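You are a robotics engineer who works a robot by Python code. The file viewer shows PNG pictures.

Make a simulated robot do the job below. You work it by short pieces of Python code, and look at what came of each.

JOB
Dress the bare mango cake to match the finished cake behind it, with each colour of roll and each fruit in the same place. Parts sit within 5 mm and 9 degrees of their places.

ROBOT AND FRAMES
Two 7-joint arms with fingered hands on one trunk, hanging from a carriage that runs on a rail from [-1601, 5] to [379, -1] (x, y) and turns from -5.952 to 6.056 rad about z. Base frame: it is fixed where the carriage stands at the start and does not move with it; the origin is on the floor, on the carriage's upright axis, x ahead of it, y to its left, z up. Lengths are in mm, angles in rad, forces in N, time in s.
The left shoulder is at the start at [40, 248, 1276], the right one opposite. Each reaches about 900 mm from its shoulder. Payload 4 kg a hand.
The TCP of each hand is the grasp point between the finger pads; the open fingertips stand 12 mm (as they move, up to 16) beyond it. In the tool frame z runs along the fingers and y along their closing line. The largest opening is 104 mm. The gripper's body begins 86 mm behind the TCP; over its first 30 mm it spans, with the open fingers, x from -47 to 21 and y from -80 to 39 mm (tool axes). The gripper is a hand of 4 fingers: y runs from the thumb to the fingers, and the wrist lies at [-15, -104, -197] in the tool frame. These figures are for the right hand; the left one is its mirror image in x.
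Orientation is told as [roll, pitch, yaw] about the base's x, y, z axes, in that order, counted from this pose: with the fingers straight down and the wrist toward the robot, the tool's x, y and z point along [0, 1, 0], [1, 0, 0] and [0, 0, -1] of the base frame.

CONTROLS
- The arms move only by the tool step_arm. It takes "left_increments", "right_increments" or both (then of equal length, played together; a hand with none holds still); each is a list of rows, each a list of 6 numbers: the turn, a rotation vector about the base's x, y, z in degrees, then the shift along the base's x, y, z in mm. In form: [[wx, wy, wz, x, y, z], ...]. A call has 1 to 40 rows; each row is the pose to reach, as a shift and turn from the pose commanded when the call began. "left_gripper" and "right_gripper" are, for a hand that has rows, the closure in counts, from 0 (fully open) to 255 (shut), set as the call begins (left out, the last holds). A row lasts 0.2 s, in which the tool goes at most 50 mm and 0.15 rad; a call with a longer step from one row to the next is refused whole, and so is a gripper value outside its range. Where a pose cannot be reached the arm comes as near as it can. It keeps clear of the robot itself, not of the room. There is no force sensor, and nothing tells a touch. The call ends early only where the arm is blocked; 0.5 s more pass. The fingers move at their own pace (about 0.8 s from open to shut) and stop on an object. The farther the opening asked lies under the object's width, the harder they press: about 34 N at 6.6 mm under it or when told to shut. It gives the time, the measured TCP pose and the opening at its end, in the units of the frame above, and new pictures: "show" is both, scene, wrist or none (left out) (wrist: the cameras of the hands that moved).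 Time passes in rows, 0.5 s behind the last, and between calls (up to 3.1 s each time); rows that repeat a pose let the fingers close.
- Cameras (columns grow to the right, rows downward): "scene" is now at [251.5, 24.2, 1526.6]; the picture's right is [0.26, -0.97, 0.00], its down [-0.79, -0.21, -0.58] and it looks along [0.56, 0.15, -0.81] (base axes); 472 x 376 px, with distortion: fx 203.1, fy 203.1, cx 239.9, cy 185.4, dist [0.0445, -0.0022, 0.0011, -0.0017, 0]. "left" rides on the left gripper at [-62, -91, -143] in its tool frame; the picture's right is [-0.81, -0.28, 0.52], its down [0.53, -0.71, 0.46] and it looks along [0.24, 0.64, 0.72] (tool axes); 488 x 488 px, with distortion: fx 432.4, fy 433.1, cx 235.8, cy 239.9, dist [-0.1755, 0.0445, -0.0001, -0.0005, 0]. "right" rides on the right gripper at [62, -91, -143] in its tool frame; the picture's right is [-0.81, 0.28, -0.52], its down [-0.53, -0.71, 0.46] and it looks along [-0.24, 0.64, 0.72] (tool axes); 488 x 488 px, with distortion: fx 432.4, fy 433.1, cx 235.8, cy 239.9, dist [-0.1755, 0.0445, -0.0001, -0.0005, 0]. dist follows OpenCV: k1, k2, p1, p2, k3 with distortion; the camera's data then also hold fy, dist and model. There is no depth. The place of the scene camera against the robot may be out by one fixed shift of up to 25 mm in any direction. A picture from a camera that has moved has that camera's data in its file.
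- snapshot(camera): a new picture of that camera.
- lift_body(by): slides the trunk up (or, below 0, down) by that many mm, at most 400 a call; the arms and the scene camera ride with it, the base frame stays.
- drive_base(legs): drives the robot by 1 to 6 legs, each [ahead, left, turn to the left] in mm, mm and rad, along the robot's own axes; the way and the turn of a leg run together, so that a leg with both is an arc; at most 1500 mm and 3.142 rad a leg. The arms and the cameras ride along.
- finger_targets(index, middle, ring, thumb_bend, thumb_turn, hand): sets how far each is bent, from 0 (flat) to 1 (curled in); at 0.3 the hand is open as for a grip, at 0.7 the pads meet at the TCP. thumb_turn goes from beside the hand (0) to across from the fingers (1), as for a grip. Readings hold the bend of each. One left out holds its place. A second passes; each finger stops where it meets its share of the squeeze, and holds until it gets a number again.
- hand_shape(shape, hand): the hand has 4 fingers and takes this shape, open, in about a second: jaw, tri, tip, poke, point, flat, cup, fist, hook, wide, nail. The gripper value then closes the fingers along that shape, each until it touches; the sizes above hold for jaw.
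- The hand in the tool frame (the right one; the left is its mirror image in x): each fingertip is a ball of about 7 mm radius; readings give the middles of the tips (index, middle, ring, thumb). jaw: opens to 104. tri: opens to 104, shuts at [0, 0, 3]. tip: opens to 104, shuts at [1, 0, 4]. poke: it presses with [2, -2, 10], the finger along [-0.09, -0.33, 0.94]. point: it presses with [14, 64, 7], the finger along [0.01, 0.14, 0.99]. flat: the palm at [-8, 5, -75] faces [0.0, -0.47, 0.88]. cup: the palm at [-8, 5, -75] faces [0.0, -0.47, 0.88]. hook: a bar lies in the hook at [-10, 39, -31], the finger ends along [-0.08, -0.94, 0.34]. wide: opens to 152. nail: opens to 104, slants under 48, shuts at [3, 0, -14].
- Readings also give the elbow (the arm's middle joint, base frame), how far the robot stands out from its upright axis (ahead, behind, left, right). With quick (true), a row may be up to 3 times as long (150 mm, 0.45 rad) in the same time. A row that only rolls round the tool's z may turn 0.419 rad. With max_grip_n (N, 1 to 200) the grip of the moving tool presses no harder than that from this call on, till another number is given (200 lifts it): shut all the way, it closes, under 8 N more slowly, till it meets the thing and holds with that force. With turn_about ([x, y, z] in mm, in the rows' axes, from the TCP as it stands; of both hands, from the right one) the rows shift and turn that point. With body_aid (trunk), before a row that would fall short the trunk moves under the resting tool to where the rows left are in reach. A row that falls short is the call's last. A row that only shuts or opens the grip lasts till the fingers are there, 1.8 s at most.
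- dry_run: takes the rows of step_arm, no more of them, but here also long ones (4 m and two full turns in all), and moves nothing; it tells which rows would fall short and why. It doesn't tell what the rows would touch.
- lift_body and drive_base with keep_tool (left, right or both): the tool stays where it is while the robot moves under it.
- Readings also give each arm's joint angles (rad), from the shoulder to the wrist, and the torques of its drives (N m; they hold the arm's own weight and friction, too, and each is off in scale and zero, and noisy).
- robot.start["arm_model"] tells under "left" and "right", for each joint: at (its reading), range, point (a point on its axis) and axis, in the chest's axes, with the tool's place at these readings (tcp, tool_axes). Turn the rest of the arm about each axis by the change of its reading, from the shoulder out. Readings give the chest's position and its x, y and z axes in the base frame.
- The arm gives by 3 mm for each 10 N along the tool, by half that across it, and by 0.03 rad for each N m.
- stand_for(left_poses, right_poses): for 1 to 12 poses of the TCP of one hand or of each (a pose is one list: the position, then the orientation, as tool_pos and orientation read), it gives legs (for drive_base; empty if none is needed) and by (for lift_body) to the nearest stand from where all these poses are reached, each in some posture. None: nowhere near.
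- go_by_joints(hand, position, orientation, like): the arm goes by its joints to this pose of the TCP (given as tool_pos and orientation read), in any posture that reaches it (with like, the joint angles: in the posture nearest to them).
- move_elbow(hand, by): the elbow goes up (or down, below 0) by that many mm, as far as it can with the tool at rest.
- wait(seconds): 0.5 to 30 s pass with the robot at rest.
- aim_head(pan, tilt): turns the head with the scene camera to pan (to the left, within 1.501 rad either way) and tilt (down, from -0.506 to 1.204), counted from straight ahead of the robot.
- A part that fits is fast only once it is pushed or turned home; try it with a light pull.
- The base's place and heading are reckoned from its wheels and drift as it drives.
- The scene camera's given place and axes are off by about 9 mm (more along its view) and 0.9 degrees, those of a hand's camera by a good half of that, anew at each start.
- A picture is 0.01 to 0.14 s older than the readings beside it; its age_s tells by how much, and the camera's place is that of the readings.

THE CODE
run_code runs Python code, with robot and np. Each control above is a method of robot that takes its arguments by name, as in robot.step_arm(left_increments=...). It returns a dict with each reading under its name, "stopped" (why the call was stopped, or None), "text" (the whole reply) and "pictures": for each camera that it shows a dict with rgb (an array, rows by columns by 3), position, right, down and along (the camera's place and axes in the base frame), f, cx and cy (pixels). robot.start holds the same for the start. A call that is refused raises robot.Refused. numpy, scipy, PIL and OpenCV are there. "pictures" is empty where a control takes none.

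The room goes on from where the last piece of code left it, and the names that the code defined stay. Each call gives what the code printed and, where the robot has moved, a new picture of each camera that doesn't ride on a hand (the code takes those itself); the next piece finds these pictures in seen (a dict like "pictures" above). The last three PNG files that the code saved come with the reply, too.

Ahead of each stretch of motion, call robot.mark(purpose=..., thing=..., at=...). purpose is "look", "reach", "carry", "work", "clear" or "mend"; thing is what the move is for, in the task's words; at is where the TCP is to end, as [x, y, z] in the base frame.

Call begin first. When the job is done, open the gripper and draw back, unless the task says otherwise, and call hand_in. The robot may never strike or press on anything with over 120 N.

Request:
begin()

```text
The code runs in /workdir/runs/start0.
t: 0.0
left_tool_pos: [461.9, 265.6, 1140.0]
left_orientation: [-0.001, -0.001, 0.0]
left_width: 103.6
left_shape: jaw
left_bend: [0.3, 0.3, 0.3, 0.3, 0.97]
left_fingertips: [[-6.1, 56.7, 3.5], [10.7, 59.0, 4.0], [28.3, 59.0, -0.2], [0.2, -58.9, 1.9]]
left_joint angles: [0.522, 0.611, -0.112, 2.327, 0.654, -2.007, 0.532]
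left_joint torques: [17.22, 7.24, 2.22, 3.8, -0.4, 0.87, 0.05]
left_elbow: [199.0, 432.8, 1058.6]
right_tool_pos: [497.2, -181.6, 1115.1]
right_orientation: [0.0, 0.0, 0.0]
right_width: 103.7
right_shape: jaw
right_bend: [0.3, 0.3, 0.3, 0.3, 0.97]
right_fingertips: [[6.1, 58.0, 2.6], [-10.8, 59.2, 4.0], [-27.3, 59.2, -0.2], [-0.1, -59.2, 1.8]]
right_joint angles: [0.607, 0.4, -0.353, 2.215, 0.396, -2.002, 0.565]
right_joint torques: [13.02, 1.33, 4.27, 4.06, -0.2, 0.49, 0.03]
right_elbow: [238.1, -366.3, 1042.2]
trunk travel left (down, up): [-398.0, 365.0]
robot x, y, heading: [-2.2, -1.4, 0.006]
stands out: [573.0, 94.0, 509.0, 437.0]
chest position: [-0.8, 0.8, 1275.3]
chest axes: [[1.0, 0.0, 0.0], [0.0, 1.0, 0.0], [0.0, 0.0, 1.0]]
head pan, tilt: [0.258, 0.949]
at 0 s; pictures: scene
```

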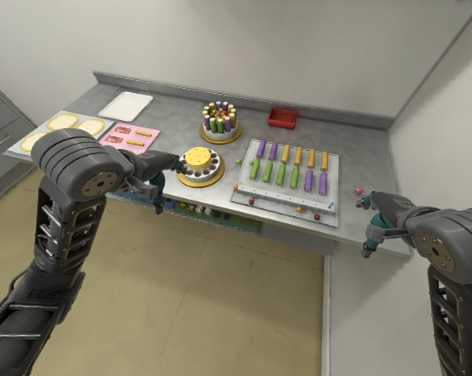

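```python
from PIL import Image
import cv2, json
print(robot.start.keys())
for k,v in robot.start.items():
    if k not in ('pictures','text'): print(k, v)
p=robot.start['pictures']['scene']
print({k:v for k,v in p.items() if k!='rgb'})
def save(rgb,name,crop=None,s=3):
    im=Image.fromarray(np.asarray(rgb).astype(np.uint8))
    if crop: im=im.crop(crop)
    im=im.resize((int(im.width*s),int(im.height*s)),Image.BICUBIC)
    im.save(name)
save(p['rgb'],'s0.png',(150,80,380,250),5)
L=robot.snapshot(camera='left'); R=robot.snapshot(camera='right')
save(L['pictures']['left']['rgb'],'l0.png',None,2)
save(R['pictures']['right']['rgb'],'r0.png',None,2)
print({k:v for k,v in L['pictures']['left'].items() if k!='rgb'})
```

```text
dict_keys(['stopped', 'text', 't', 'left_tool_pos', 'left_orientation', 'left_width', 'left_shape', 'left_bend', 'left_fingertips', 'left_joint angles', 'left_joint torques', 'left_elbow', 'right_tool_pos', 'right_orientation', 'right_width', 'right_shape', 'right_bend', 'right_fingertips', 'right_joint angles', 'right_joint torques', 'right_elbow', 'trunk travel left (down, up)', 'robot x, y, heading', 'stands out', 'chest position', 'chest axes', 'head pan, tilt', 'pictures', 'arm_model'])
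stopped None
t 0.0
left_tool_pos [461.9, 265.6, 1140.0]
left_orientation [-0.001, -0.001, 0.0]
left_width 103.6
left_shape jaw
left_bend [0.3, 0.3, 0.3, 0.3, 0.97]
left_fingertips [[-6.1, 56.7, 3.5], [10.7, 59.0, 4.0], [28.3, 59.0, -0.2], [0.2, -58.9, 1.9]]
left_joint angles [0.522, 0.611, -0.112, 2.327, 0.654, -2.007, 0.532]
left_joint torques [17.22, 7.24, 2.22, 3.8, -0.4, 0.87, 0.05]
left_elbow [199.0, 432.8, 1058.6]
right_tool_pos [497.2, -181.6, 1115.1]
right_orientation [0.0, 0.0, 0.0]
right_width 103.7
right_shape jaw
right_bend [0.3, 0.3, 0.3, 0.3, 0.97]
right_fingertips [[6.1, 58.0, 2.6], [-10.8, 59.2, 4.0], [-27.3, 59.2, -0.2], [-0.1, -59.2, 1.8]]
right_joint angles [0.607, 0.4, -0.353, 2.215, 0.396, -2.002, 0.565]
right_joint torques [13.02, 1.33, 4.27, 4.06, -0.2, 0.49, 0.03]
right_elbow [238.1, -366.3, 1042.2]
trunk travel left (down, up) [-398.0, 365.0]
robot x, y, heading [-2.2, -1.4, 0.006]
stands out [573.0, 94.0, 509.0, 437.0]
chest position [-0.8, 0.8, 1275.3]
chest axes [[1.0, 0.0, 0.0], [0.0, 1.0, 0.0], [0.0, 0.0, 1.0]]
head pan, tilt [0.258, 0.949]
arm_model {'left': {'at': [0.52185, 0.61017, -0.11118, 2.32705, 0.65415, -2.00748, 0.53145], 'range': [[-1.15192, 2.96706], [-0.40143, 2.56563], [-2.56563, 2.56563], [0.03491, 2.51327], [-2.86234, 2.86234], [-2.00713, 2.00713], [-3.00197, 3.00197]], 'point': [[40.0, 176.5, 0.0], [40.0, 248.3, 0.0], [79.8, 304.0, -69.1], [200.0, 431.4, -217.0], [269.6, 390.6, -132.7], [357.9, 280.9, 60.4], [391.0, 280.9, 16.5]], 'axis': [[0.0, -1.0, 0.0], [0.8669, 0.0, 0.4985], [-0.4085, -0.573, 0.7105], [0.1877, -0.8145, -0.549], [-0.3694, 0.4593, -0.8078], [-0.4048, -0.862, -0.305], [-0.6017, 0.0, 0.7987]], 'slides': [False, False, False, False, False, False, False], 'tcp': [462.3, 265.9, -136.9], 'tool_axes': [[0.0, 1.0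, 0.0001], [1.0, 0.0, -0.0001], [-0.0001, 0.0001, -1.0]]}, 'right': {'at': [0.6072, 0.39916, -0.35168, 2.21517, 0.39689, -2.00137, 0.56584], 'range': [[-1.15192, 2.96706], [-0.40143, 2.56563], [-2.56563, 2.56563], [0.03491, 2.51327], [-2.86234, 2.86234], [-2.00713, 2.00713], [-3.00197, 3.00197]], 'point': [[40.0, -176.5, 0.0], [40.0, -248.3, 0.0], [91.2, -286.1, -73.6], [236.7, -364.6, -232.4], [305.9, -313.5, -153.7], [392.4, -197.0, 36.3], [425.5, -197.1, -7.7]], 'axis': [[0.0, -1.0, 0.0], [-0.8212, 0.0, -0.5706], [0.5257, -0.3887, -0.7567], [0.0747, -0.865, 0.4962], [0.3617, 0.4872, 0.7949], [0.4281, -0.8442, 0.3227], [0.6017, -0.0002, -0.7988]], 'slides': [False, False, False, False, False, False, False], 'tcp': [496.8, -182.1, -161.0], 'tool_axes': [[0.0002, 1.0, -0.0001], [1.0, -0.0002, -0.0002], [-0.0002, -0.0001, -1.0]]}}
{'position': array([ 251.5,   24.2, 1526.6]), 'right': array([ 0.2556, -0.9668,  0.    ]), 'down': array([-0.7863, -0.2079, -0.5817]), 'along': array([ 0.5624,  0.1487, -0.8134]), 'f': 203.1, 'cx': 239.9, 'cy': 185.4, 'fy': 203.1, 'dist': array([ 0.0445, -0.0022,  0.0011, -0.0017,  0.    ]), 'model': 'radial', 'age_s': 0.04}
{'position': array([ 369.5,  203.6, 1282.7]), 'right': array([-0.2745, -0.8091, -0.5196]), 'down': array([-0.7131,  0.5338, -0.4545]), 'along': array([ 0.6451,  0.2458, -0.7235]), 'f': 432.4, 'cx': 235.8, 'cy': 239.9, 'fy': 433.1, 'dist': array([-1.755e-01,  4.450e-02, -1.000e-04, -5.000e-04,  0.000e+00]), 'model': 'radial', 'age_s': 0.048}
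at 0 s; pictures: s0.png, l0.png, r0.png
```

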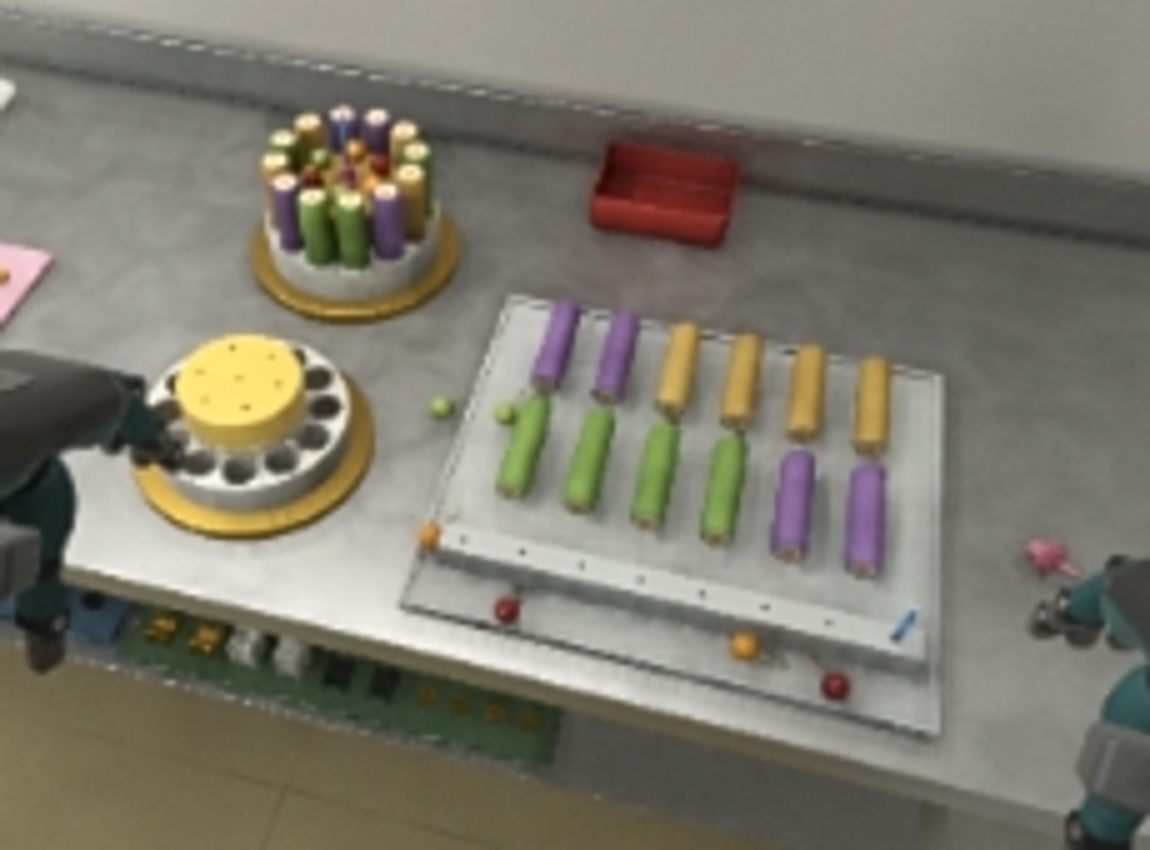

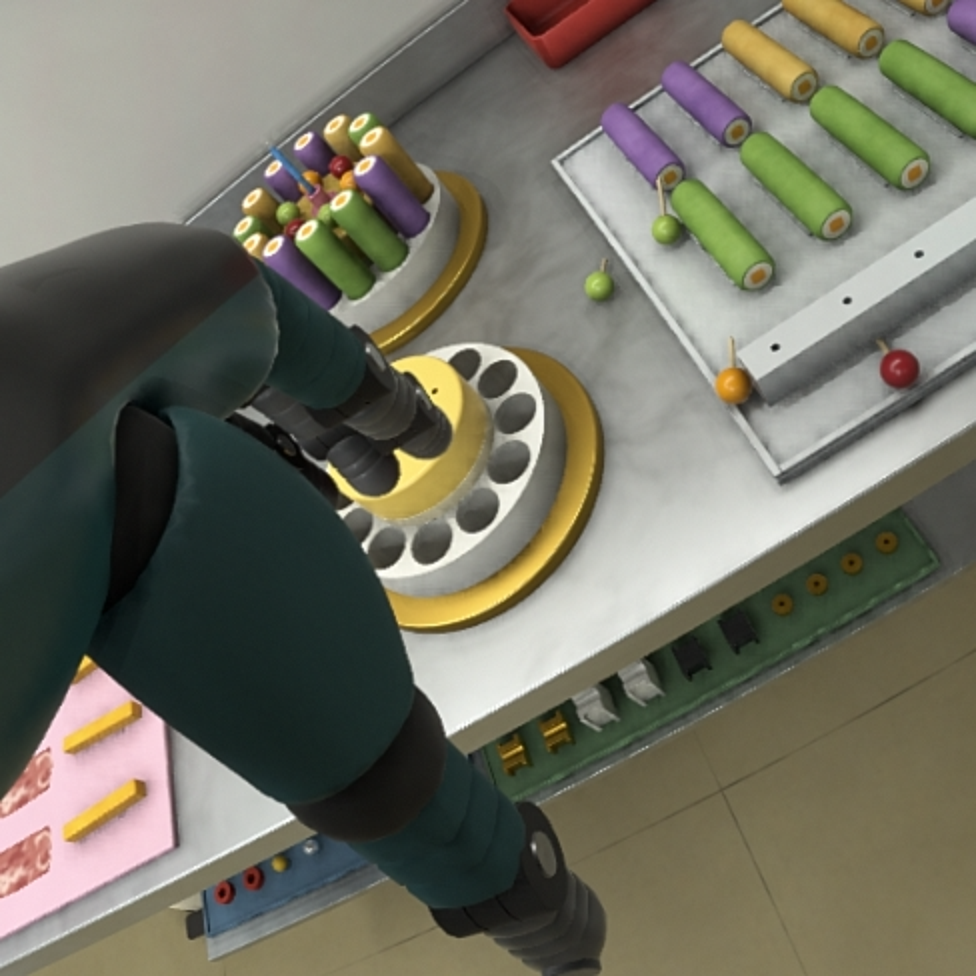

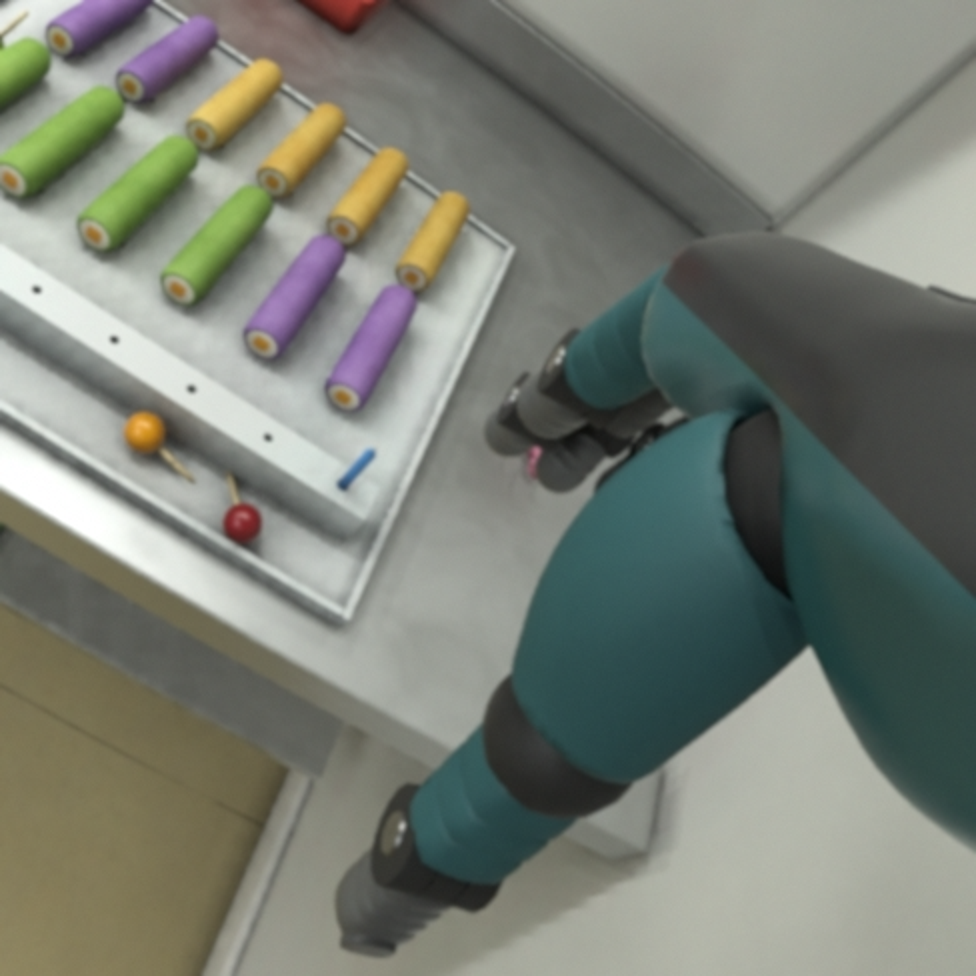

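```python
l0=L['pictures']['left']; r0=R['pictures']['right']; s0=p
save(l0['rgb'],'a.png',(100,40,260,190),7)
save(p['rgb'],'b.png',(195,92,250,150),18)
save(l0['rgb'],'c.png',(270,60,488,260),5)
```

```text
at 0 s; pictures: a.png, b.png, c.png
```

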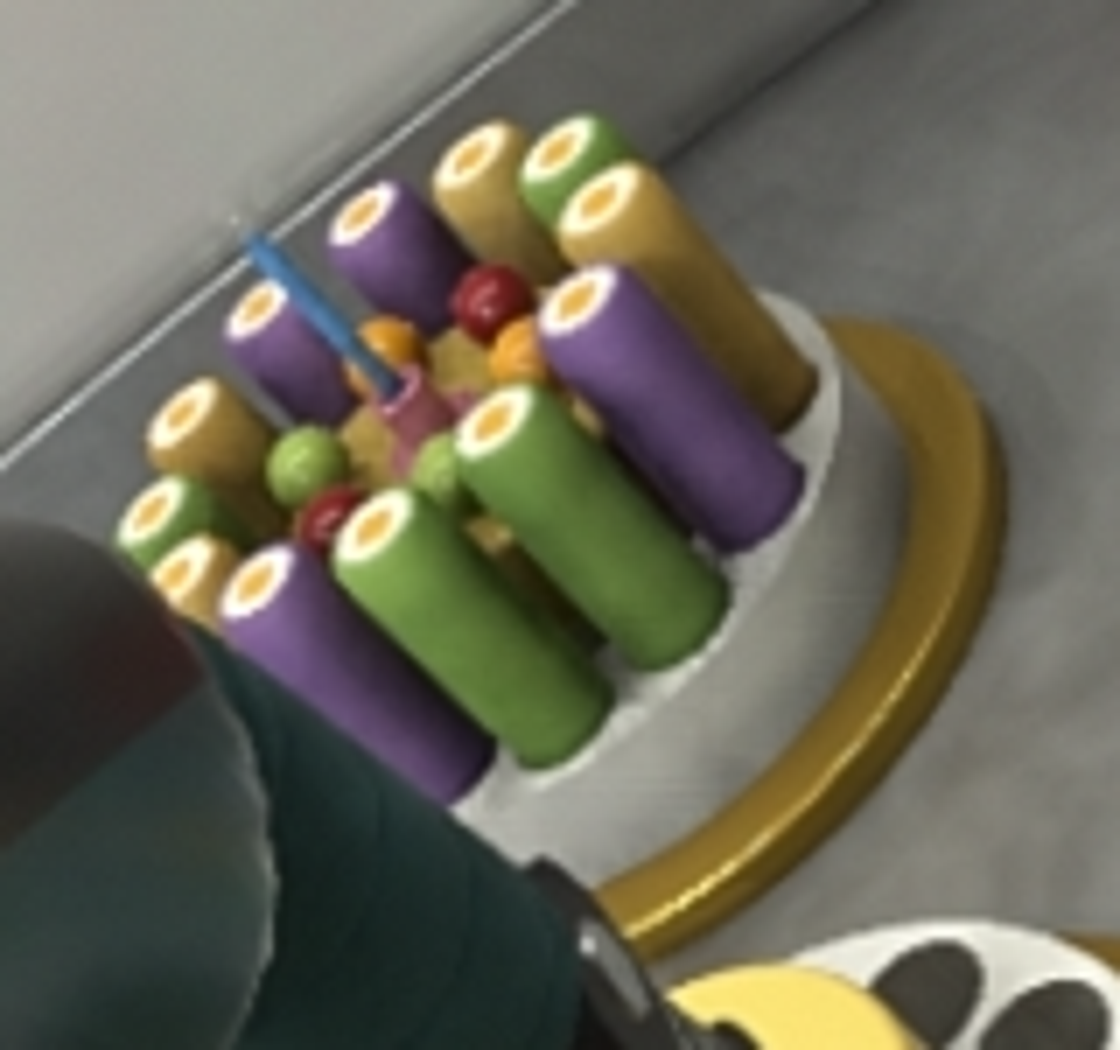

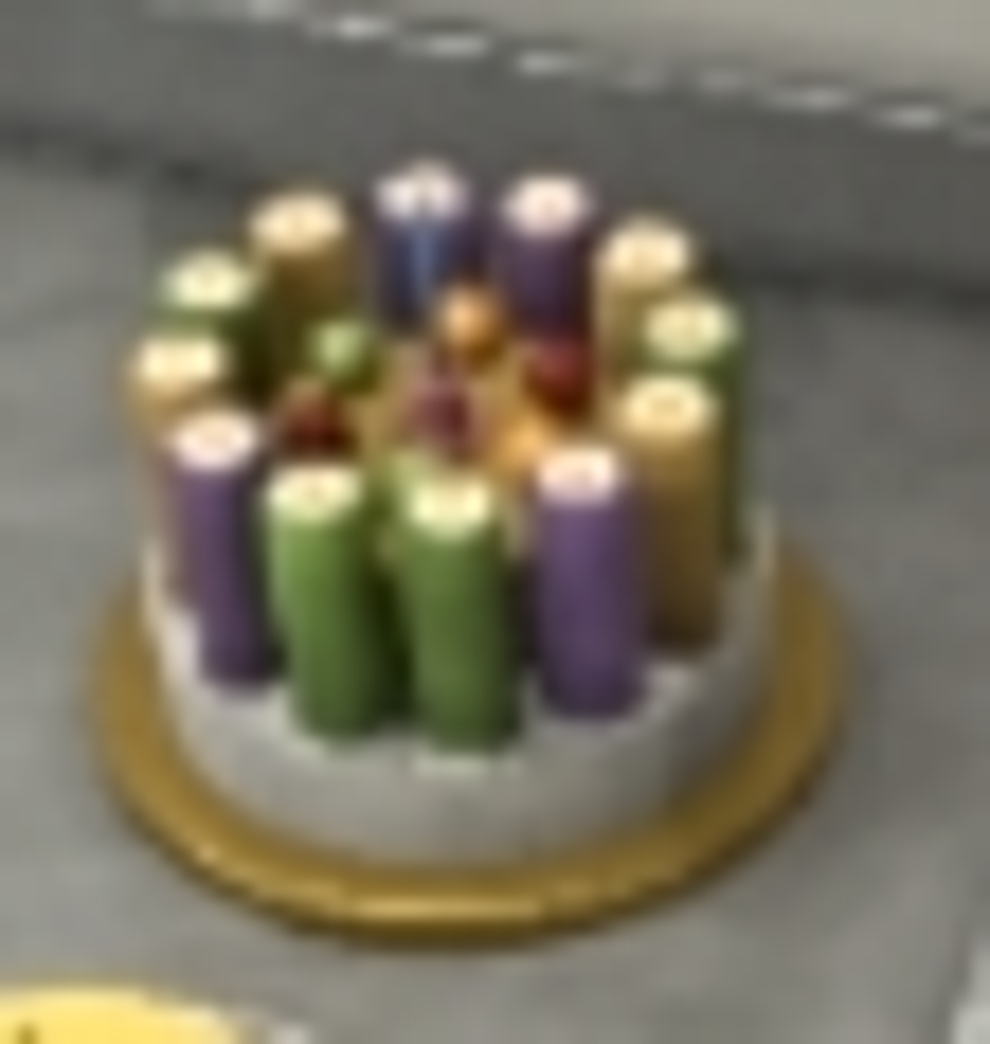

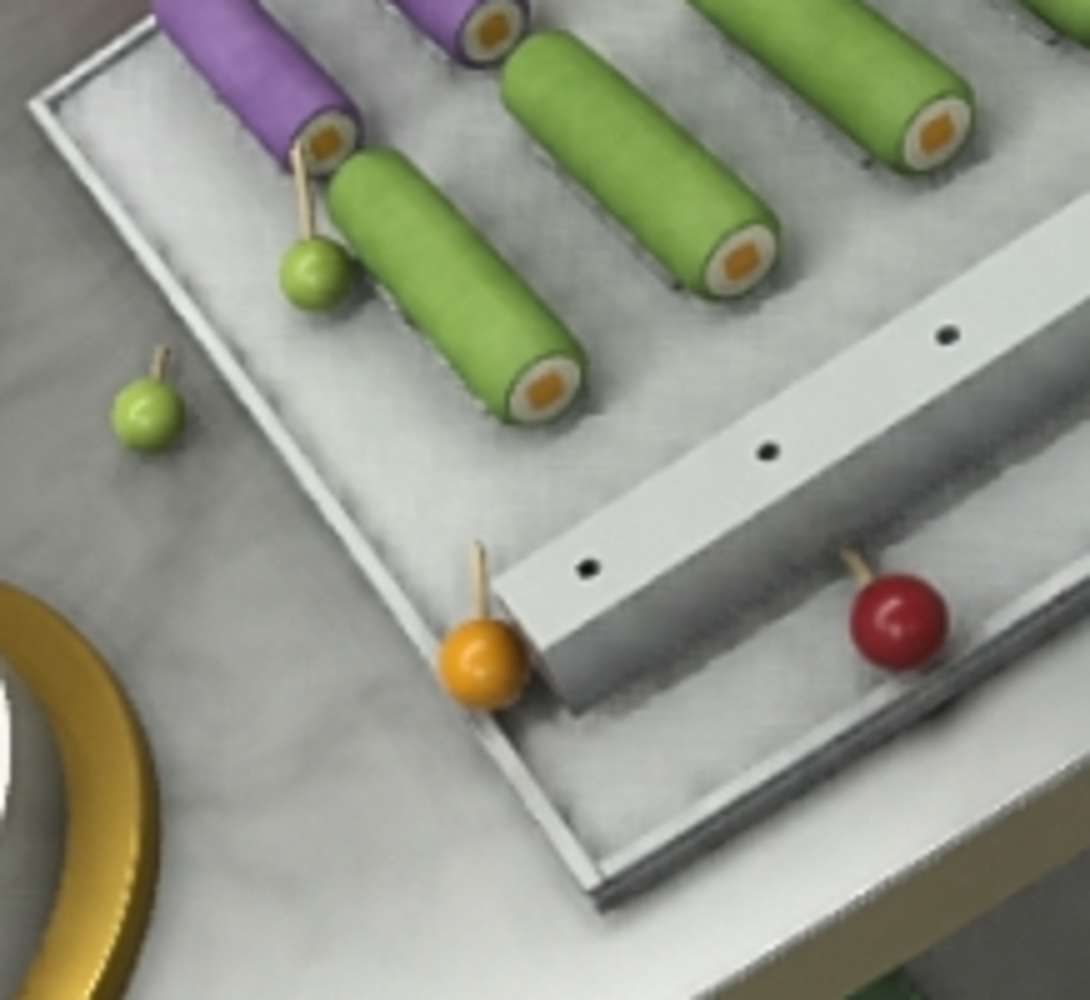

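```python
from scipy.spatial.transform import Rotation as Rot
from scipy.optimize import least_squares
np.set_printoptions(precision=2,suppress=True,linewidth=150)
def K(c): return np.array([[c['f'],0,c['cx']],[0,c.get('fy',c['f']),c['cy']],[0,0,1.]])
def Rc(c):
    M=np.array([c['right'],c['down'],c['along']],float)
    u,s,vt=np.linalg.svd(M); return u@vt
def proj(c,P):
    P=np.atleast_2d(np.asarray(P,float))
    X=(P-c['position'])@Rc(c).T
    uv,_=cv2.projectPoints(X,np.zeros(3),np.zeros(3),K(c),np.asarray(c['dist'],float))
    return uv.reshape(-1,2)
def ray(c,uv):
    uv=np.asarray(uv,float).reshape(-1,1,2)
    n=cv2.undistortPointsIter(uv,K(c),np.asarray(c['dist'],float),None,None,(3,100,1e-10)).reshape(-1,2)
    d=np.c_[n,np.ones(len(n))]@Rc(c)
    return d/np.linalg.norm(d,axis=1,keepdims=True)
def onz(c,uv,z):
    d=ray(c,uv); t=(z-c['position'][2])/d[:,2]
    return c['position']+d*t[:,None]
def tri(obs):
    A=np.zeros((3,3));b=np.zeros(3)
    for c,uv in obs:
        d=ray(c,uv)[0]; M=np.eye(3)-np.outer(d,d); A+=M;b+=M@c['position']
    P=np.linalg.solve(A,b)
    return P,[proj(c,P)[0]-np.array(uv) for c,uv in obs]
def view(c,name,crop=None,s=4,pts=None,grid=True,rgb=None):
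    from PIL import ImageDraw
    im=Image.fromarray(np.asarray(c['rgb'] if rgb is None else rgb).astype(np.uint8))
    if crop is None: crop=(0,0,im.width,im.height)
    crop=tuple(int(round(x)) for x in crop)
    im=im.crop(crop); im=im.resize((int(im.width*s),int(im.height*s)),Image.BICUBIC)
    d=ImageDraw.Draw(im)
    if grid:
        st=10 if s>=5 else 20 if s>=2.5 else 50
        for x in range((crop[0]//st+1)*st,crop[2],st):
            X=(x+.5-crop[0])*s; d.line([X,0,X,8],fill=(255,255,0)); d.text((X+2,8),str(x),fill=(255,0,0))
        for y in range((crop[1]//st+1)*st,crop[3],st):
            Y=(y+.5-crop[1])*s; d.line([0,Y,8,Y],fill=(255,255,0)); d.text((9,Y-5),str(y),fill=(255,0,0))
    if pts is not None:
        for u,v in np.atleast_2d(pts):
            X=(u+.5-crop[0])*s;Y=(v+.5-crop[1])*s
            d.ellipse([X-1.5,Y-1.5,X+1.5,Y+1.5],fill=(0,255,255))
    im.save(name)
def px(crop,s,X,Y): return (crop[0]+X/s-.5,crop[1]+Y/s-.5)
cs=lambda X,Y:px((150,80),5,X,Y); c2=lambda X,Y:px((0,0),2,X,Y); cl=lambda X,Y:px((270,60),5,X,Y)
for nm,o in dict(
 g1=[(s0,cs(441,406)),(l0,cl(148,416))],
 g2=[(s0,cs(506,412)),(l0,cl(315,273))],
 o1=[(s0,cs(430,535)),(l0,cl(483,663))],
 r1=[(s0,cs(507,609)),(l0,cl(899,622))],
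 o2=[(s0,cs(744,646)),(r0,c2(145,433))],
 r2=[(s0,cs(835,686)),(r0,c2(242,523))],
 h1=[(s0,cs(464,539)),(l0,cl(588,568))],
 h2=[(s0,cs(522,552)),(l0,cl(768,452))],
 h3=[(s0,cs(582,565)),(l0,cl(947,335))],
 h4=[(s0,cs(641,579)),(r0,c2(37,289))],
 h5=[(s0,cs(702,593)),(r0,c2(114,339))],
 h6=[(s0,cs(765,607)),(r0,c2(191,388))],
 h7=[(s0,cs(829,622)),(r0,c2(268,437))],
 ge3=[(s0,cs(647,522)),(r0,c2(94,235))],
 ge2=[(s0,cs(578,507)),(r0,c2(10,181)),(l0,c2(837,223))],
 ge2lr=[(r0,c2(10,181)),(l0,c2(837,223))],
 ge3lr=[(r0,c2(94,235)),(l0,c2(914,173))],
 pe1lr=[(r0,c2(59,41)),(l0,c2(670,176))],
 pe2lr=[(r0,c2(130,87)),(l0,c2(736,131))],
 ye3lr=[(r0,c2(202,134)),(l0,c2(803,86))],
 ye4lr=[(r0,c2(272,182)),(l0,c2(870,43))],
 tc1=[(s0,cs(402,604)),(l0,cl(597,890))],
 tc2=[(s0,cs(510,295)),(l0,cl(32,102))],
 tc3=[(s0,cs(942,374)),(r0,c2(514,246))],
 tc4=[(s0,cs(938,730)),(r0,c2(346,618))],
 ).items():
    P,e=tri(o); print(nm,P,np.array(e).ravel())
view(s0,'a.png',(170,140,230,195),16)
view(r0,'b.png',(40,180,300,320),4)
view(s0,'c.png',(300,170,390,240),12)
```

```text
g1 [891.34 205.23 804.88] [-0.2  -0.53  1.53  0.71]
g2 [880.24 139.23 825.75] [-0.12 -0.39  1.08  0.57]
o1 [727.   169.16 821.23] [ 0.02  0.38 -0.92 -0.82]
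r1 [656.81  87.35 843.19] [-0.1   0.93 -2.06 -2.44]
o2 [629.46 -81.58 913.12] [-0.18  0.64  1.51 -1.99]
r2 [ 609.13 -139.75  923.37] [-0.12  0.52  1.1  -1.63]
h1 [714.02 136.29 846.26] [ 0.01  0.24 -0.6  -0.54]
h2 [706.52  86.67 855.93] [ 0.01  0.35 -0.85 -0.79]
h3 [701.84  37.93 862.24] [-0.    0.43 -1.05 -1.  ]
h4 [655.41  -4.69 926.82] [-0.29  0.78  2.15 -2.37]
h5 [653.7  -46.85 928.75] [-0.29  0.73  2.05 -2.2 ]
h6 [650.57 -88.62 933.16] [-0.32  0.72  2.05 -2.1 ]
h7 [ 648.11 -129.9   936.1 ] [-0.33  0.64  1.89 -1.8 ]
ge3 [713.21  -1.43 915.27] [-0.47  0.94  2.85 -2.54]
ge2 [739.43  60.47 882.41] [-2.55  0.34  5.12  1.09  2.91 -3.19]
ge2lr [737.7   65.67 881.82] [ 0.19 -0.32  0.2   0.28]
ge3lr [737.8   10.34 881.74] [-0.05  0.09 -0.05 -0.08]
pe1lr [862.81 121.82 881.14] [ 0.44 -0.75  0.45  0.66]
pe2lr [862.77  66.46 881.51] [ 0.32 -0.53  0.32  0.48]
ye3lr [862.23  10.64 882.28] [ 0.16 -0.25  0.15  0.23]
ye4lr [860.2  -44.31 883.09] [ 0. -0.  0.  0.]
tc1 [665.15 177.08 800.29] [-0.11  0.82 -1.7  -2.16]
tc2 [1043.49  174.71  822.6 ] [-0.49 -0.91  2.76  0.82]
tc3 [ 925.8  -208.4   913.11] [-1.61  0.8   4.57 -0.48]
tc4 [ 581.83 -194.99  946.03] [-0.05  0.5   0.83 -1.62]
at 0 s; pictures: a.png, b.png, c.png
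```

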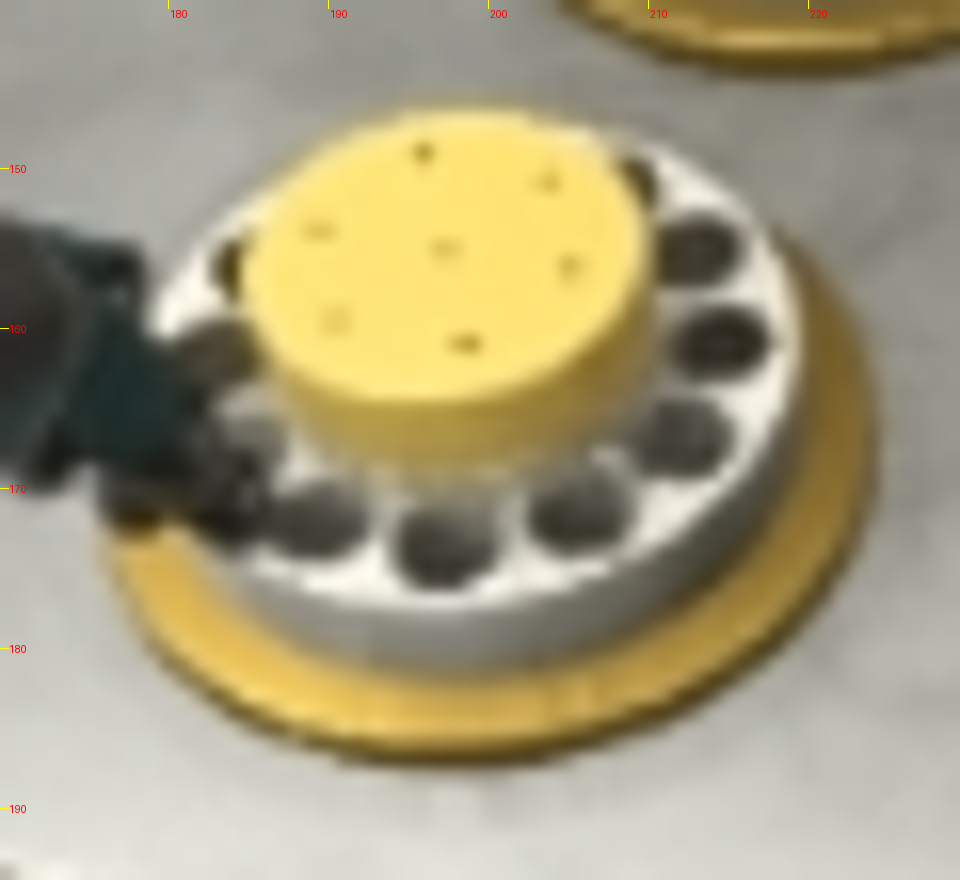

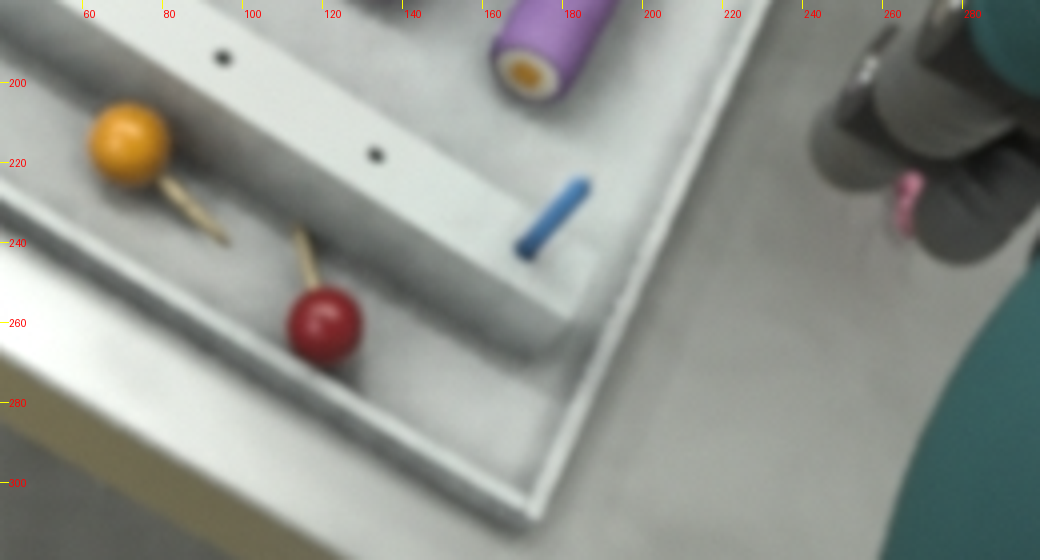

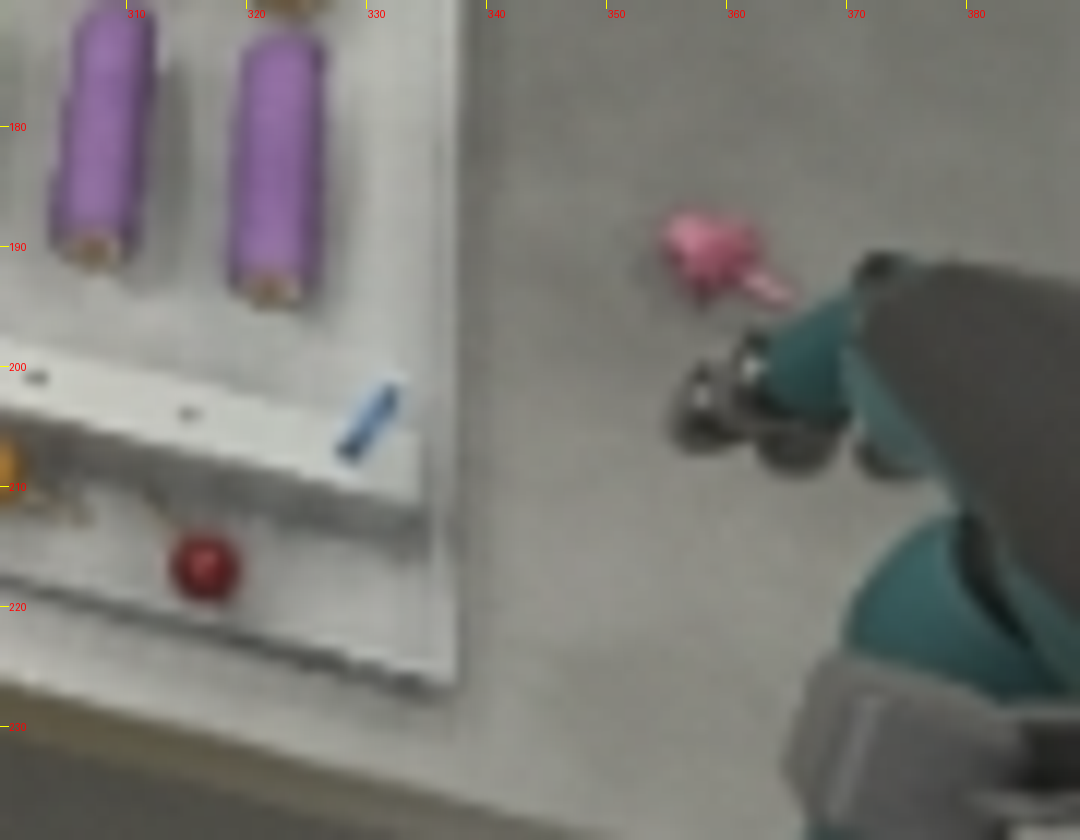

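```python
obs=dict(
 g1=[('s',cs(441,406)),('l',cl(148,416))],
 g2=[('s',cs(506,412)),('l',cl(315,273))],
 o1=[('s',cs(430,535)),('l',cl(483,663))],
 r1=[('s',cs(507,609)),('l',cl(899,622))],
 o2=[('s',cs(744,646)),('r',c2(145,433))],
 r2=[('s',cs(835,686)),('r',c2(242,523))],
 h1=[('s',cs(464,539)),('l',cl(588,568))],
 h2=[('s',cs(522,552)),('l',cl(768,452))],
 h3=[('s',cs(582,565)),('l',cl(947,335))],
 h4=[('s',cs(641,579)),('r',c2(37,289))],
 h5=[('s',cs(702,593)),('r',c2(114,339))],
 h6=[('s',cs(765,607)),('r',c2(191,388))],
 h7=[('s',cs(829,622)),('r',c2(268,437))],
 ge1=[('s',cs(510,492)),('l',cl(545,390))],
 ge2=[('s',cs(578,507)),('r',c2(10,181)),('l',c2(837,223))],
 ge3=[('s',cs(647,522)),('r',c2(94,235)),('l',c2(914,173))],
 ge4=[('s',cs(717,538)),('r',c2(178,290))],
 ge5=[('s',cs(790,554)),('r',c2(262,344))],
 ge6=[('s',cs(864,570)),('r',c2(343,397))],
 pe1=[('r',c2(59,41)),('l',c2(670,176))],
 pe2=[('r',c2(130,87)),('l',c2(736,131))],
 pe3=[('r',c2(202,134)),('l',c2(803,86))],
 pe4=[('r',c2(272,182)),('l',c2(870,43))],
 tc1=[('s',cs(402,604)),('l',cl(597,890))],
 tc2=[('s',cs(510,295)),('l',cl(32,102))],
 tc3=[('s',cs(942,374)),('r',c2(514,246))],
 tc4=[('s',cs(938,730)),('r',c2(346,618))],
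 ct=[('s',(332.3,201.8)),('r',(185.5,225.5))],
 cb=[('s',(328.5,207.0)),('r',(171,242))],
 fg1=[('s',px((195,92),18,312,490)),('l',px((100,40),7,375,528))],
 fg2=[('s',px((195,92),18,450,503)),('l',px((100,40),7,492,422))],
 fp1=[('s',px((195,92),18,215,438)),('l',px((100,40),7,255,583))],
 fp2=[('s',px((195,92),18,580,472)),('l',px((100,40),7,577,300))],
 fy2=[('s',px((195,92),18,665,405)),('l',px((100,40),7,600,200))],
 fg3=[('s',px((195,92),18,688,327)),('l',px((100,40),7,558,152))],
 fy3=[('s',px((195,92),18,647,252)),('l',px((100,40),7,472,157))],
 fp3=[('s',px((195,92),18,546,203)),('l',px((100,40),7,362,214))],
 fp4=[('s',px((195,92),18,420,195)),('l',px((100,40),7,256,309))],
 fy4=[('s',px((195,92),18,298,222)),('l',px((100,40),7,182,413))],
 fg4=[('s',px((195,92),18,208,285)),('l',px((100,40),7,150,510))],
 fy1=[('s',px((195,92),18,180,358)),('l',px((100,40),7,185,572))],
 Fg1=[('s',px((195,92),18,343,355)),('l',px((100,40),7,306,466))],
 Fr1=[('s',px((195,92),18,558,372)),('l',px((100,40),7,492,303))],
 Fo1=[('s',px((195,92),18,474,322)),('l',px((100,40),7,385,355))],
 Fr2=[('s',px((195,92),18,312,418)),('l',px((100,40),7,337,525))],
)
cams=dict(s=s0,l=l0,r=r0)
def adj(c,d):
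    c=dict(c); Rm=Rot.from_rotvec(d[3:6]).as_matrix()
    c['position']=np.array(c['position'])+d[:3]
    for k in('right','down','along'): c[k]=Rm@np.array(c[k])
    return c
names=list(obs)
P0=np.array([tri([(cams[a],u) for a,u in obs[n]])[0] for n in names])
def res(x):
    cc={k:adj(cams[k],x[6*i:6*i+6]) for i,k in enumerate('slr')}
    P=dict(zip(names,x[18:].reshape(-1,3))); r=[]
    for n in names:
        for a,u in obs[n]: r+=list((proj(cc[a],P[n])[0]-u)/0.3)
    r+=list(x[0:3]/15)+list(x[3:6]/0.01)+list(x[6:9]/3)+list(x[9:12]/0.006)+list(x[12:15]/3)+list(x[15:18]/0.006)
    for g in (['h%d'%i for i in range(1,8)]+['cb'],['ge%d'%i for i in range(1,7)]+['pe%d'%i for i in range(1,5)],['tc1','tc2','tc3','tc4'],[n for n in names if n[0]=='f']):
        z=np.array([P[n][2] for n in g]); r+=list((z-z.mean())/0.3)
    return np.array(r)
sol=least_squares(res,np.r_[np.zeros(18),P0.ravel()],x_scale='jac')
x=sol.x; print(x[:18].reshape(3,6)*[1,1,1,57.3,57.3,57.3],sol.cost)
PP=dict(zip(names,x[18:].reshape(-1,3)))
for n in names: print(n,PP[n])
S0,L0,R0=[adj(cams[k],x[6*i:6*i+6]) for i,k in enumerate('slr')]
view(l0,'a.png',(150,160,310,325),6)
```

```text
[[-10.06   4.56  10.5    0.22   0.16   0.94]
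 [  2.44  -0.28  -2.06  -0.21  -0.04   0.06]
 [ -2.03   0.1    1.64   0.34  -0.09  -0.23]] 17.29543836520341
g1 [820.68 204.9  873.16]
g2 [821.55 146.63 881.31]
o1 [676.64 172.41 886.02]
r1 [626.23  97.96 887.08]
o2 [649.96 -75.89 877.47]
r2 [ 633.37 -140.86  879.38]
h1 [672.5  143.22 899.36]
h2 [672.36  97.52 899.36]
h3 [672.5   51.69 899.35]
h4 [673.44   6.91 899.34]
h5 [673.04 -38.41 899.34]
h6 [672.97 -83.52 899.34]
h7 [ 672.71 -129.17  899.34]
ge1 [735.99 122.27 885.43]
ge2 [736.21  66.19 885.54]
ge3 [736.36  11.17 885.39]
ge4 [735.94 -44.11 885.43]
ge5 [736.12 -99.35 885.44]
ge6 [ 735.8  -153.95  885.44]
pe1 [860.22 121.56 885.41]
pe2 [860.57  66.63 885.37]
pe3 [860.79  11.14 885.39]
pe4 [859.55 -43.69 885.42]
tc1 [617.69 179.41 875.  ]
tc2 [973.73 179.74 875.04]
tc3 [ 975.74 -212.26  875.06]
tc4 [ 619.24 -210.85  875.04]
ct [ 674.24 -175.34  932.08]
cb [ 672.14 -174.81  899.33]
fg1 [940.92 357.08 975.01]
fg2 [945.9  324.06 975.01]
fp1 [954.74 388.51 975.02]
fp2 [965.81 296.74 975.01]
fy2 [996.58 283.32 975.02]
fg3 [1028.98  287.7   975.01]
fy3 [1056.08  307.45  974.99]
fp3 [1069.78  338.85  975.  ]
fp4 [1065.26  372.92  975.01]
fy4 [1045.62  399.12  975.02]
fg4 [1015.03  412.5   975.04]
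fy1 [980.24 406.24 975.  ]
Fg1 [1017.14  378.88  958.02]
Fr1 [1025.82  321.86  957.02]
Fo1 [1046.74  353.41  953.2 ]
Fr2 [994.58 377.71 953.01]
at 0 s; pictures: a.png
```

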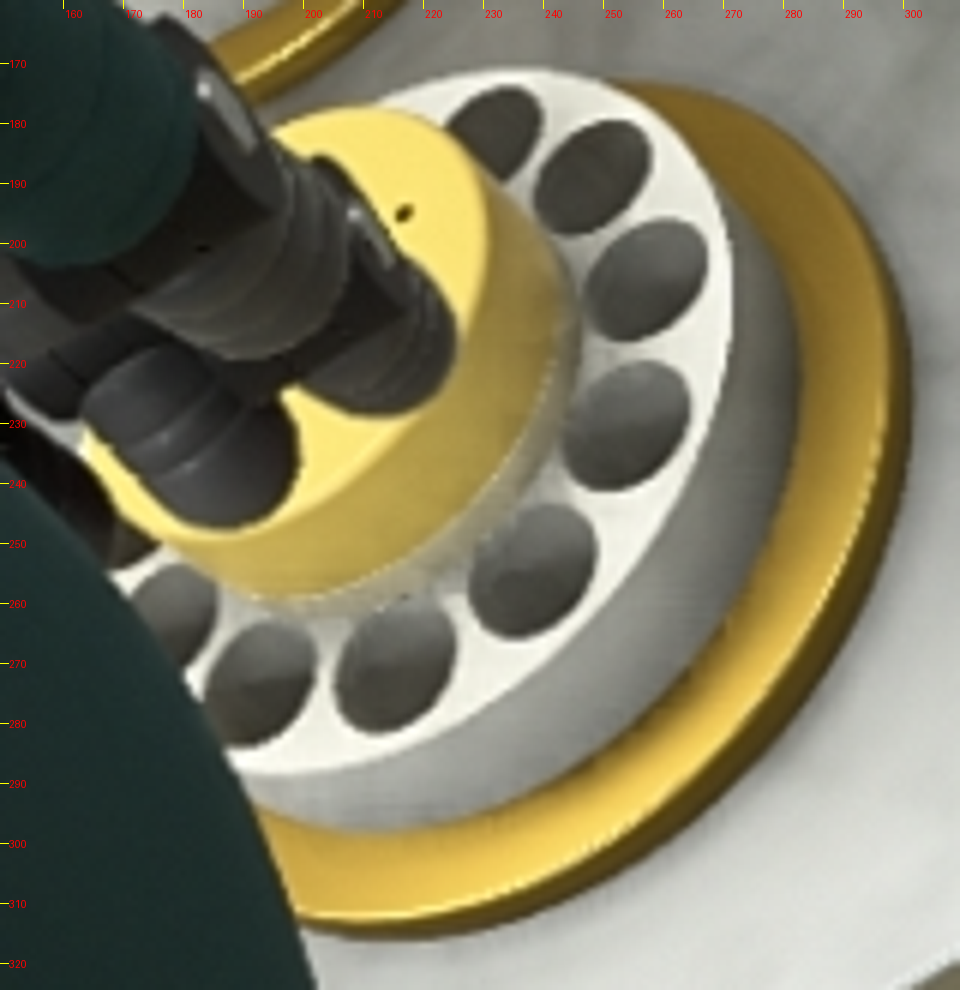

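```python
ca=lambda X,Y:px((150,160),6,X,Y); cb=lambda X,Y:px((170,140),16,X,Y)
sockL=[ca(592,177),ca(647,280),ca(627,426),ca(533,571),ca(396,663),ca(256,683)]
sockS=[cb(692,252),cb(719,343),cb(680,438),cb(582,515),cb(446,547),cb(316,521)]
for z in (900,905,910,915):
    print(z,onz(L0,sockL,z)[:,:2].ravel(),'\n   ',onz(S0,sockS,z)[:,:2].ravel())
hs=[cb(444,248),cb(423,152),cb(547,181),cb(569,266),cb(465,343),cb(336,320),cb(318,231)]
print(tri([(L0,ca(404,213)),(S0,hs[3])]),tri([(L0,ca(404,213)),(S0,hs[2])]))
F=np.array([PP[n] for n in names if n[0]=='f']); c=F.mean(0); print('fin',c)
for n in names:
    if n[0] in 'fF': d=PP[n]-c; print(n,np.hypot(d[0],d[1]).round(1),np.degrees(np.arctan2(d[1],d[0])).round(1))
for z in (935,940,945):
    H=onz(S0,hs,z); d=H[1:]-H[0]; print(z,H[0],np.hypot(d[:,0],d[:,1]),np.degrees(np.arctan2(d[:,1],d[:,0])))
print(onz(S0,[(357,190),(365.5,194.5)],875))
```

```text
900 [772.98 291.06 738.38 289.59 707.89 305.78 689.49 335.13 688.66 369.26 704.56 400.9 ] 
    [799.66 310.45 770.64 292.3  736.99 290.77 706.3  305.7  687.46 334.66 686.5  369.32]
905 [767.72 289.91 733.57 288.46 703.48 304.44 685.32 333.4  684.5  367.08 700.2  398.3 ] 
    [795.28 308.24 766.48 290.23 733.1  288.72 702.65 303.52 683.96 332.26 683.01 366.65]
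910 [762.45 288.76 728.75 287.33 699.06 303.09 681.15 331.66 680.34 364.9  695.83 395.7 ] 
    [790.9  306.03 762.33 288.16 729.21 286.66 699.   301.35 680.46 329.86 679.51 363.97]
915 [757.18 287.61 723.94 286.19 694.65 301.74 676.98 329.93 676.18 362.72 691.46 393.11] 
    [786.52 303.81 758.18 286.09 725.32 284.6  695.35 299.18 676.96 327.46 676.02 361.3 ]
(array([747.69, 318.46, 944.81]), [array([0.04, 0.01]), array([-0.01, -0.01])]) (array([772.22, 330.46, 934.23]), [array([-7.79, -2.8 ]), array([1.19, 2.31])])
fin [1005.41  347.88  975.01]
fg1 65.1 171.9
fg2 64.1 -158.2
fp1 65.0 141.3
fp2 64.7 -127.8
fy2 65.2 -97.8
fg3 64.6 -68.6
fy3 64.8 -38.6
fp3 65.0 -8.0
fp4 64.9 22.7
fy4 65.1 51.9
fg4 65.3 81.5
fy1 63.6 113.3
Fg1 33.1 69.3
Fr1 33.1 -51.9
Fo1 41.7 7.6
Fr2 31.7 110.0
935 [753.32 355.97 935.  ] [35.58 33.53 32.87 33.66 34.33 33.22] [  31.27  -29.16  -85.27 -148.62  151.68   95.41]
940 [749.06 353.26 940.  ] [35.28 33.25 32.6  33.38 34.04 32.94] [  31.27  -29.16  -85.27 -148.62  151.68   95.41]
945 [744.81 350.54 945.  ] [34.98 32.97 32.33 33.1  33.76 32.67] [  31.27  -29.16  -85.27 -148.62  151.68   95.41]
[[ 796.02 -284.4   875.  ]
 [ 782.76 -313.79  875.  ]]
at 0 s; pictures: none, as the robot has not moved
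```

```python
AM=robot.start['arm_model']
R0T=np.array([[0,1,0],[1,0,0],[0,0,-1.]]).T
def ori2R(o): return Rot.from_euler('xyz',o).as_matrix()@R0T
def R2ori(Rm): return Rot.from_matrix(Rm@R0T.T).as_euler('xyz')
def rod(a,t):
    Kx=np.array([[0,-a[2],a[1]],[a[2],0,-a[0]],[-a[1],a[0],0]]); return np.eye(3)+np.sin(t)*Kx+(1-np.cos(t))*Kx@Kx
MD={h:dict(at=np.array(m['at']),rg=np.array(m['range']),pt=np.array(m['point']),ax=np.array(m['axis'])/np.linalg.norm(m['axis'],axis=1,keepdims=True),tcp=np.array(m['tcp']),R=np.array(m['tool_axes']).T) for h,m in AM.items()}
def fk(h,q):
    m=MD[h]; Rm=np.eye(3); t=np.zeros(3); pts=[];axs=[]
    for i in range(7):
        pts.append(Rm@m['pt'][i]+t); axs.append(Rm@m['ax'][i])
        Ri=rod(m['ax'][i],q[i]-m['at'][i]); ti=m['pt'][i]-Ri@m['pt'][i]
        t=Rm@ti+t; Rm=Rm@Ri
    return Rm@m['tcp']+t,Rm@m['R'],np.array(pts),np.array(axs)
def ik(h,P,Rm,q0,it=60,mar=0.05,center=0.0):
    m=MD[h]; q=np.array(q0,float); lo=m['rg'][:,0]+mar; hi=m['rg'][:,1]-mar
    q=np.clip(q,lo,hi)
    for k in range(it):
        p,Rr,pts,axs=fk(h,q)
        e=np.r_[(P-p)/300,Rot.from_matrix(Rm@Rr.T).as_rotvec()]
        if np.abs(e).max()<5e-4: break
        J=np.r_[np.cross(axs,p-pts).T/300,axs.T]
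        w=np.ones(7)
        for _ in range(3):
            Jw=J*w; dq=w*(Jw.T@np.linalg.solve(Jw@Jw.T+1e-3*np.eye(6),e))
            bad=((q<=lo+1e-6)&(dq<0))|((q>=hi-1e-6)&(dq>0))
            if not bad.any(): break
            w[bad]=0
        n=np.abs(dq).max()
        if n>0.3: dq*=0.3/n
        q=np.clip(q+dq,lo,hi)
    return q,np.abs(e).max(),pts
def tochest(P,Rm,st):
    Z=rod(np.array([0,0,1.]),-st[1]); return Z@(np.array(P)-[st[0],0,st[2]]),Z@Rm
def Rz(d): return rod(np.array([0,0,1.]),np.radians(d))
def graspR(h,a,ydir,th):
    # a: object's bottom direction; ydir: closing axis (perp to a); option A: a_tool=(-s,0,c) right, (+s,0,c) left
    s,c=np.sin(np.radians(th)),np.cos(np.radians(th)); sg=-1 if h=='right' else 1
    a=np.array(a,float);a/=np.linalg.norm(a); y=np.array(ydir,float); y-=a*(a@y); y/=np.linalg.norm(y)
    at=np.array([sg*s,0,c]); yt=np.array([0,1,0.])
    return np.c_[a,y,np.cross(a,y)]@np.c_[at,yt,np.cross(at,yt)].T
def reach(h,P,Rm,st,seeds=None):
    Pc,Rcc=tochest(P,Rm,st); best=None
    for q0 in (seeds or [MD[h]['at'],[0.8,0.8,0,1.4,0,-0.8,0],[0.8,0.8,0,1.4,0,0.8,0]]):
        q,e,pts=ik(h,Pc,Rcc,q0)
        if e<2e-3: return q,pts
    return None
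for st in [(250,0,1276),(350,0,1276),(350,0.3,1276),(350,0,1400),(350,0.3,1400),(350,0.3,1500)]:
  print('stand',st)
  for h in ('left','right'):
    s=''
    for az in range(0,360,15):   # az: heading of tool z in plan
        zz=Rz(az)@[1,0,0]; y=np.cross([0,0,-1],zz)*(1 if h=='right' else -1)
        Rm=graspR(h,[0,0,-1],y,45)
        assert Rm[:,2]@zz>0.5
        s+=(' %d'%az) if reach(h,[744,350,975],Rm,st) else ''
    print(' ',h,'place az:',s)
    s=''
    for P in [(750,122,885),(750,-154,885),(875,122,885),(875,-154,885)]:
        Rm=graspR(h,[1,0,0],[0,1 if h=='right' else -1,0],45); 
        Rm2=graspR(h,[-1,0,0],[0,-1 if h=='right' else 1,0],45)
        s+=' %s/%s'%(reach(h,P,Rm,st) is not None,reach(h,np.array(P)+[70,0,0],Rm2,st) is not None)
    print('     pick',s)
```

```text
stand (250, 0, 1276)
  left place az:  0 15 30 45 60 105 120 180 195 210 225 240 255 270 285 300 315 330 345
     pick  True/False True/False True/False True/False
  right place az:  75 90 105 120
     pick  True/False True/False True/False True/False
stand (350, 0, 1276)
  left place az:  15 30 45 60 105 120 135 150 165 180 195 210 225 240 255 270 285 300
     pick  True/True True/False True/False True/False
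  right place az:  75 90 105 120 135 150
     pick  True/False True/True True/False True/False
stand (350, 0.3, 1276)
  left place az:  0 15 30 45 120 135 150 165 180 195 210 225 240 255 270 285 300 315 330 345
     pick  True/False True/False True/False True/False
  right place az:  45 60 75 90 105 120 135 150 165 180
     pick  True/False True/True True/False True/False
stand (350, 0, 1400)
  left place az:  0 15 30 45 60 105 120 135 150 165 180 195 210 225 240 255 270 285 300 315 330 345
     pick  True/False True/False True/False True/False
  right place az:  75 90 105 120 135
     pick  True/False True/False True/False True/False
stand (350, 0.3, 1400)
  left place az:  0 15 30 45 60 120 195 210 225 240 255 270 285 300 315 330 345
     pick  True/False True/False True/False True/False
  right place az:  60 75 90 105 120 135 150 165
     pick  True/False True/True True/False True/False
stand (350, 0.3, 1500)
  left place az:  0 15 30 45 60 75 90 225 240 255 270 285 300 315 330 345
     pick  True/False True/False True/False False/False
  right place az:  60 75 90 105 120 135 150
     pick  True/False True/False True/False True/False
at 0 s; pictures: none, as the robot has not moved
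```

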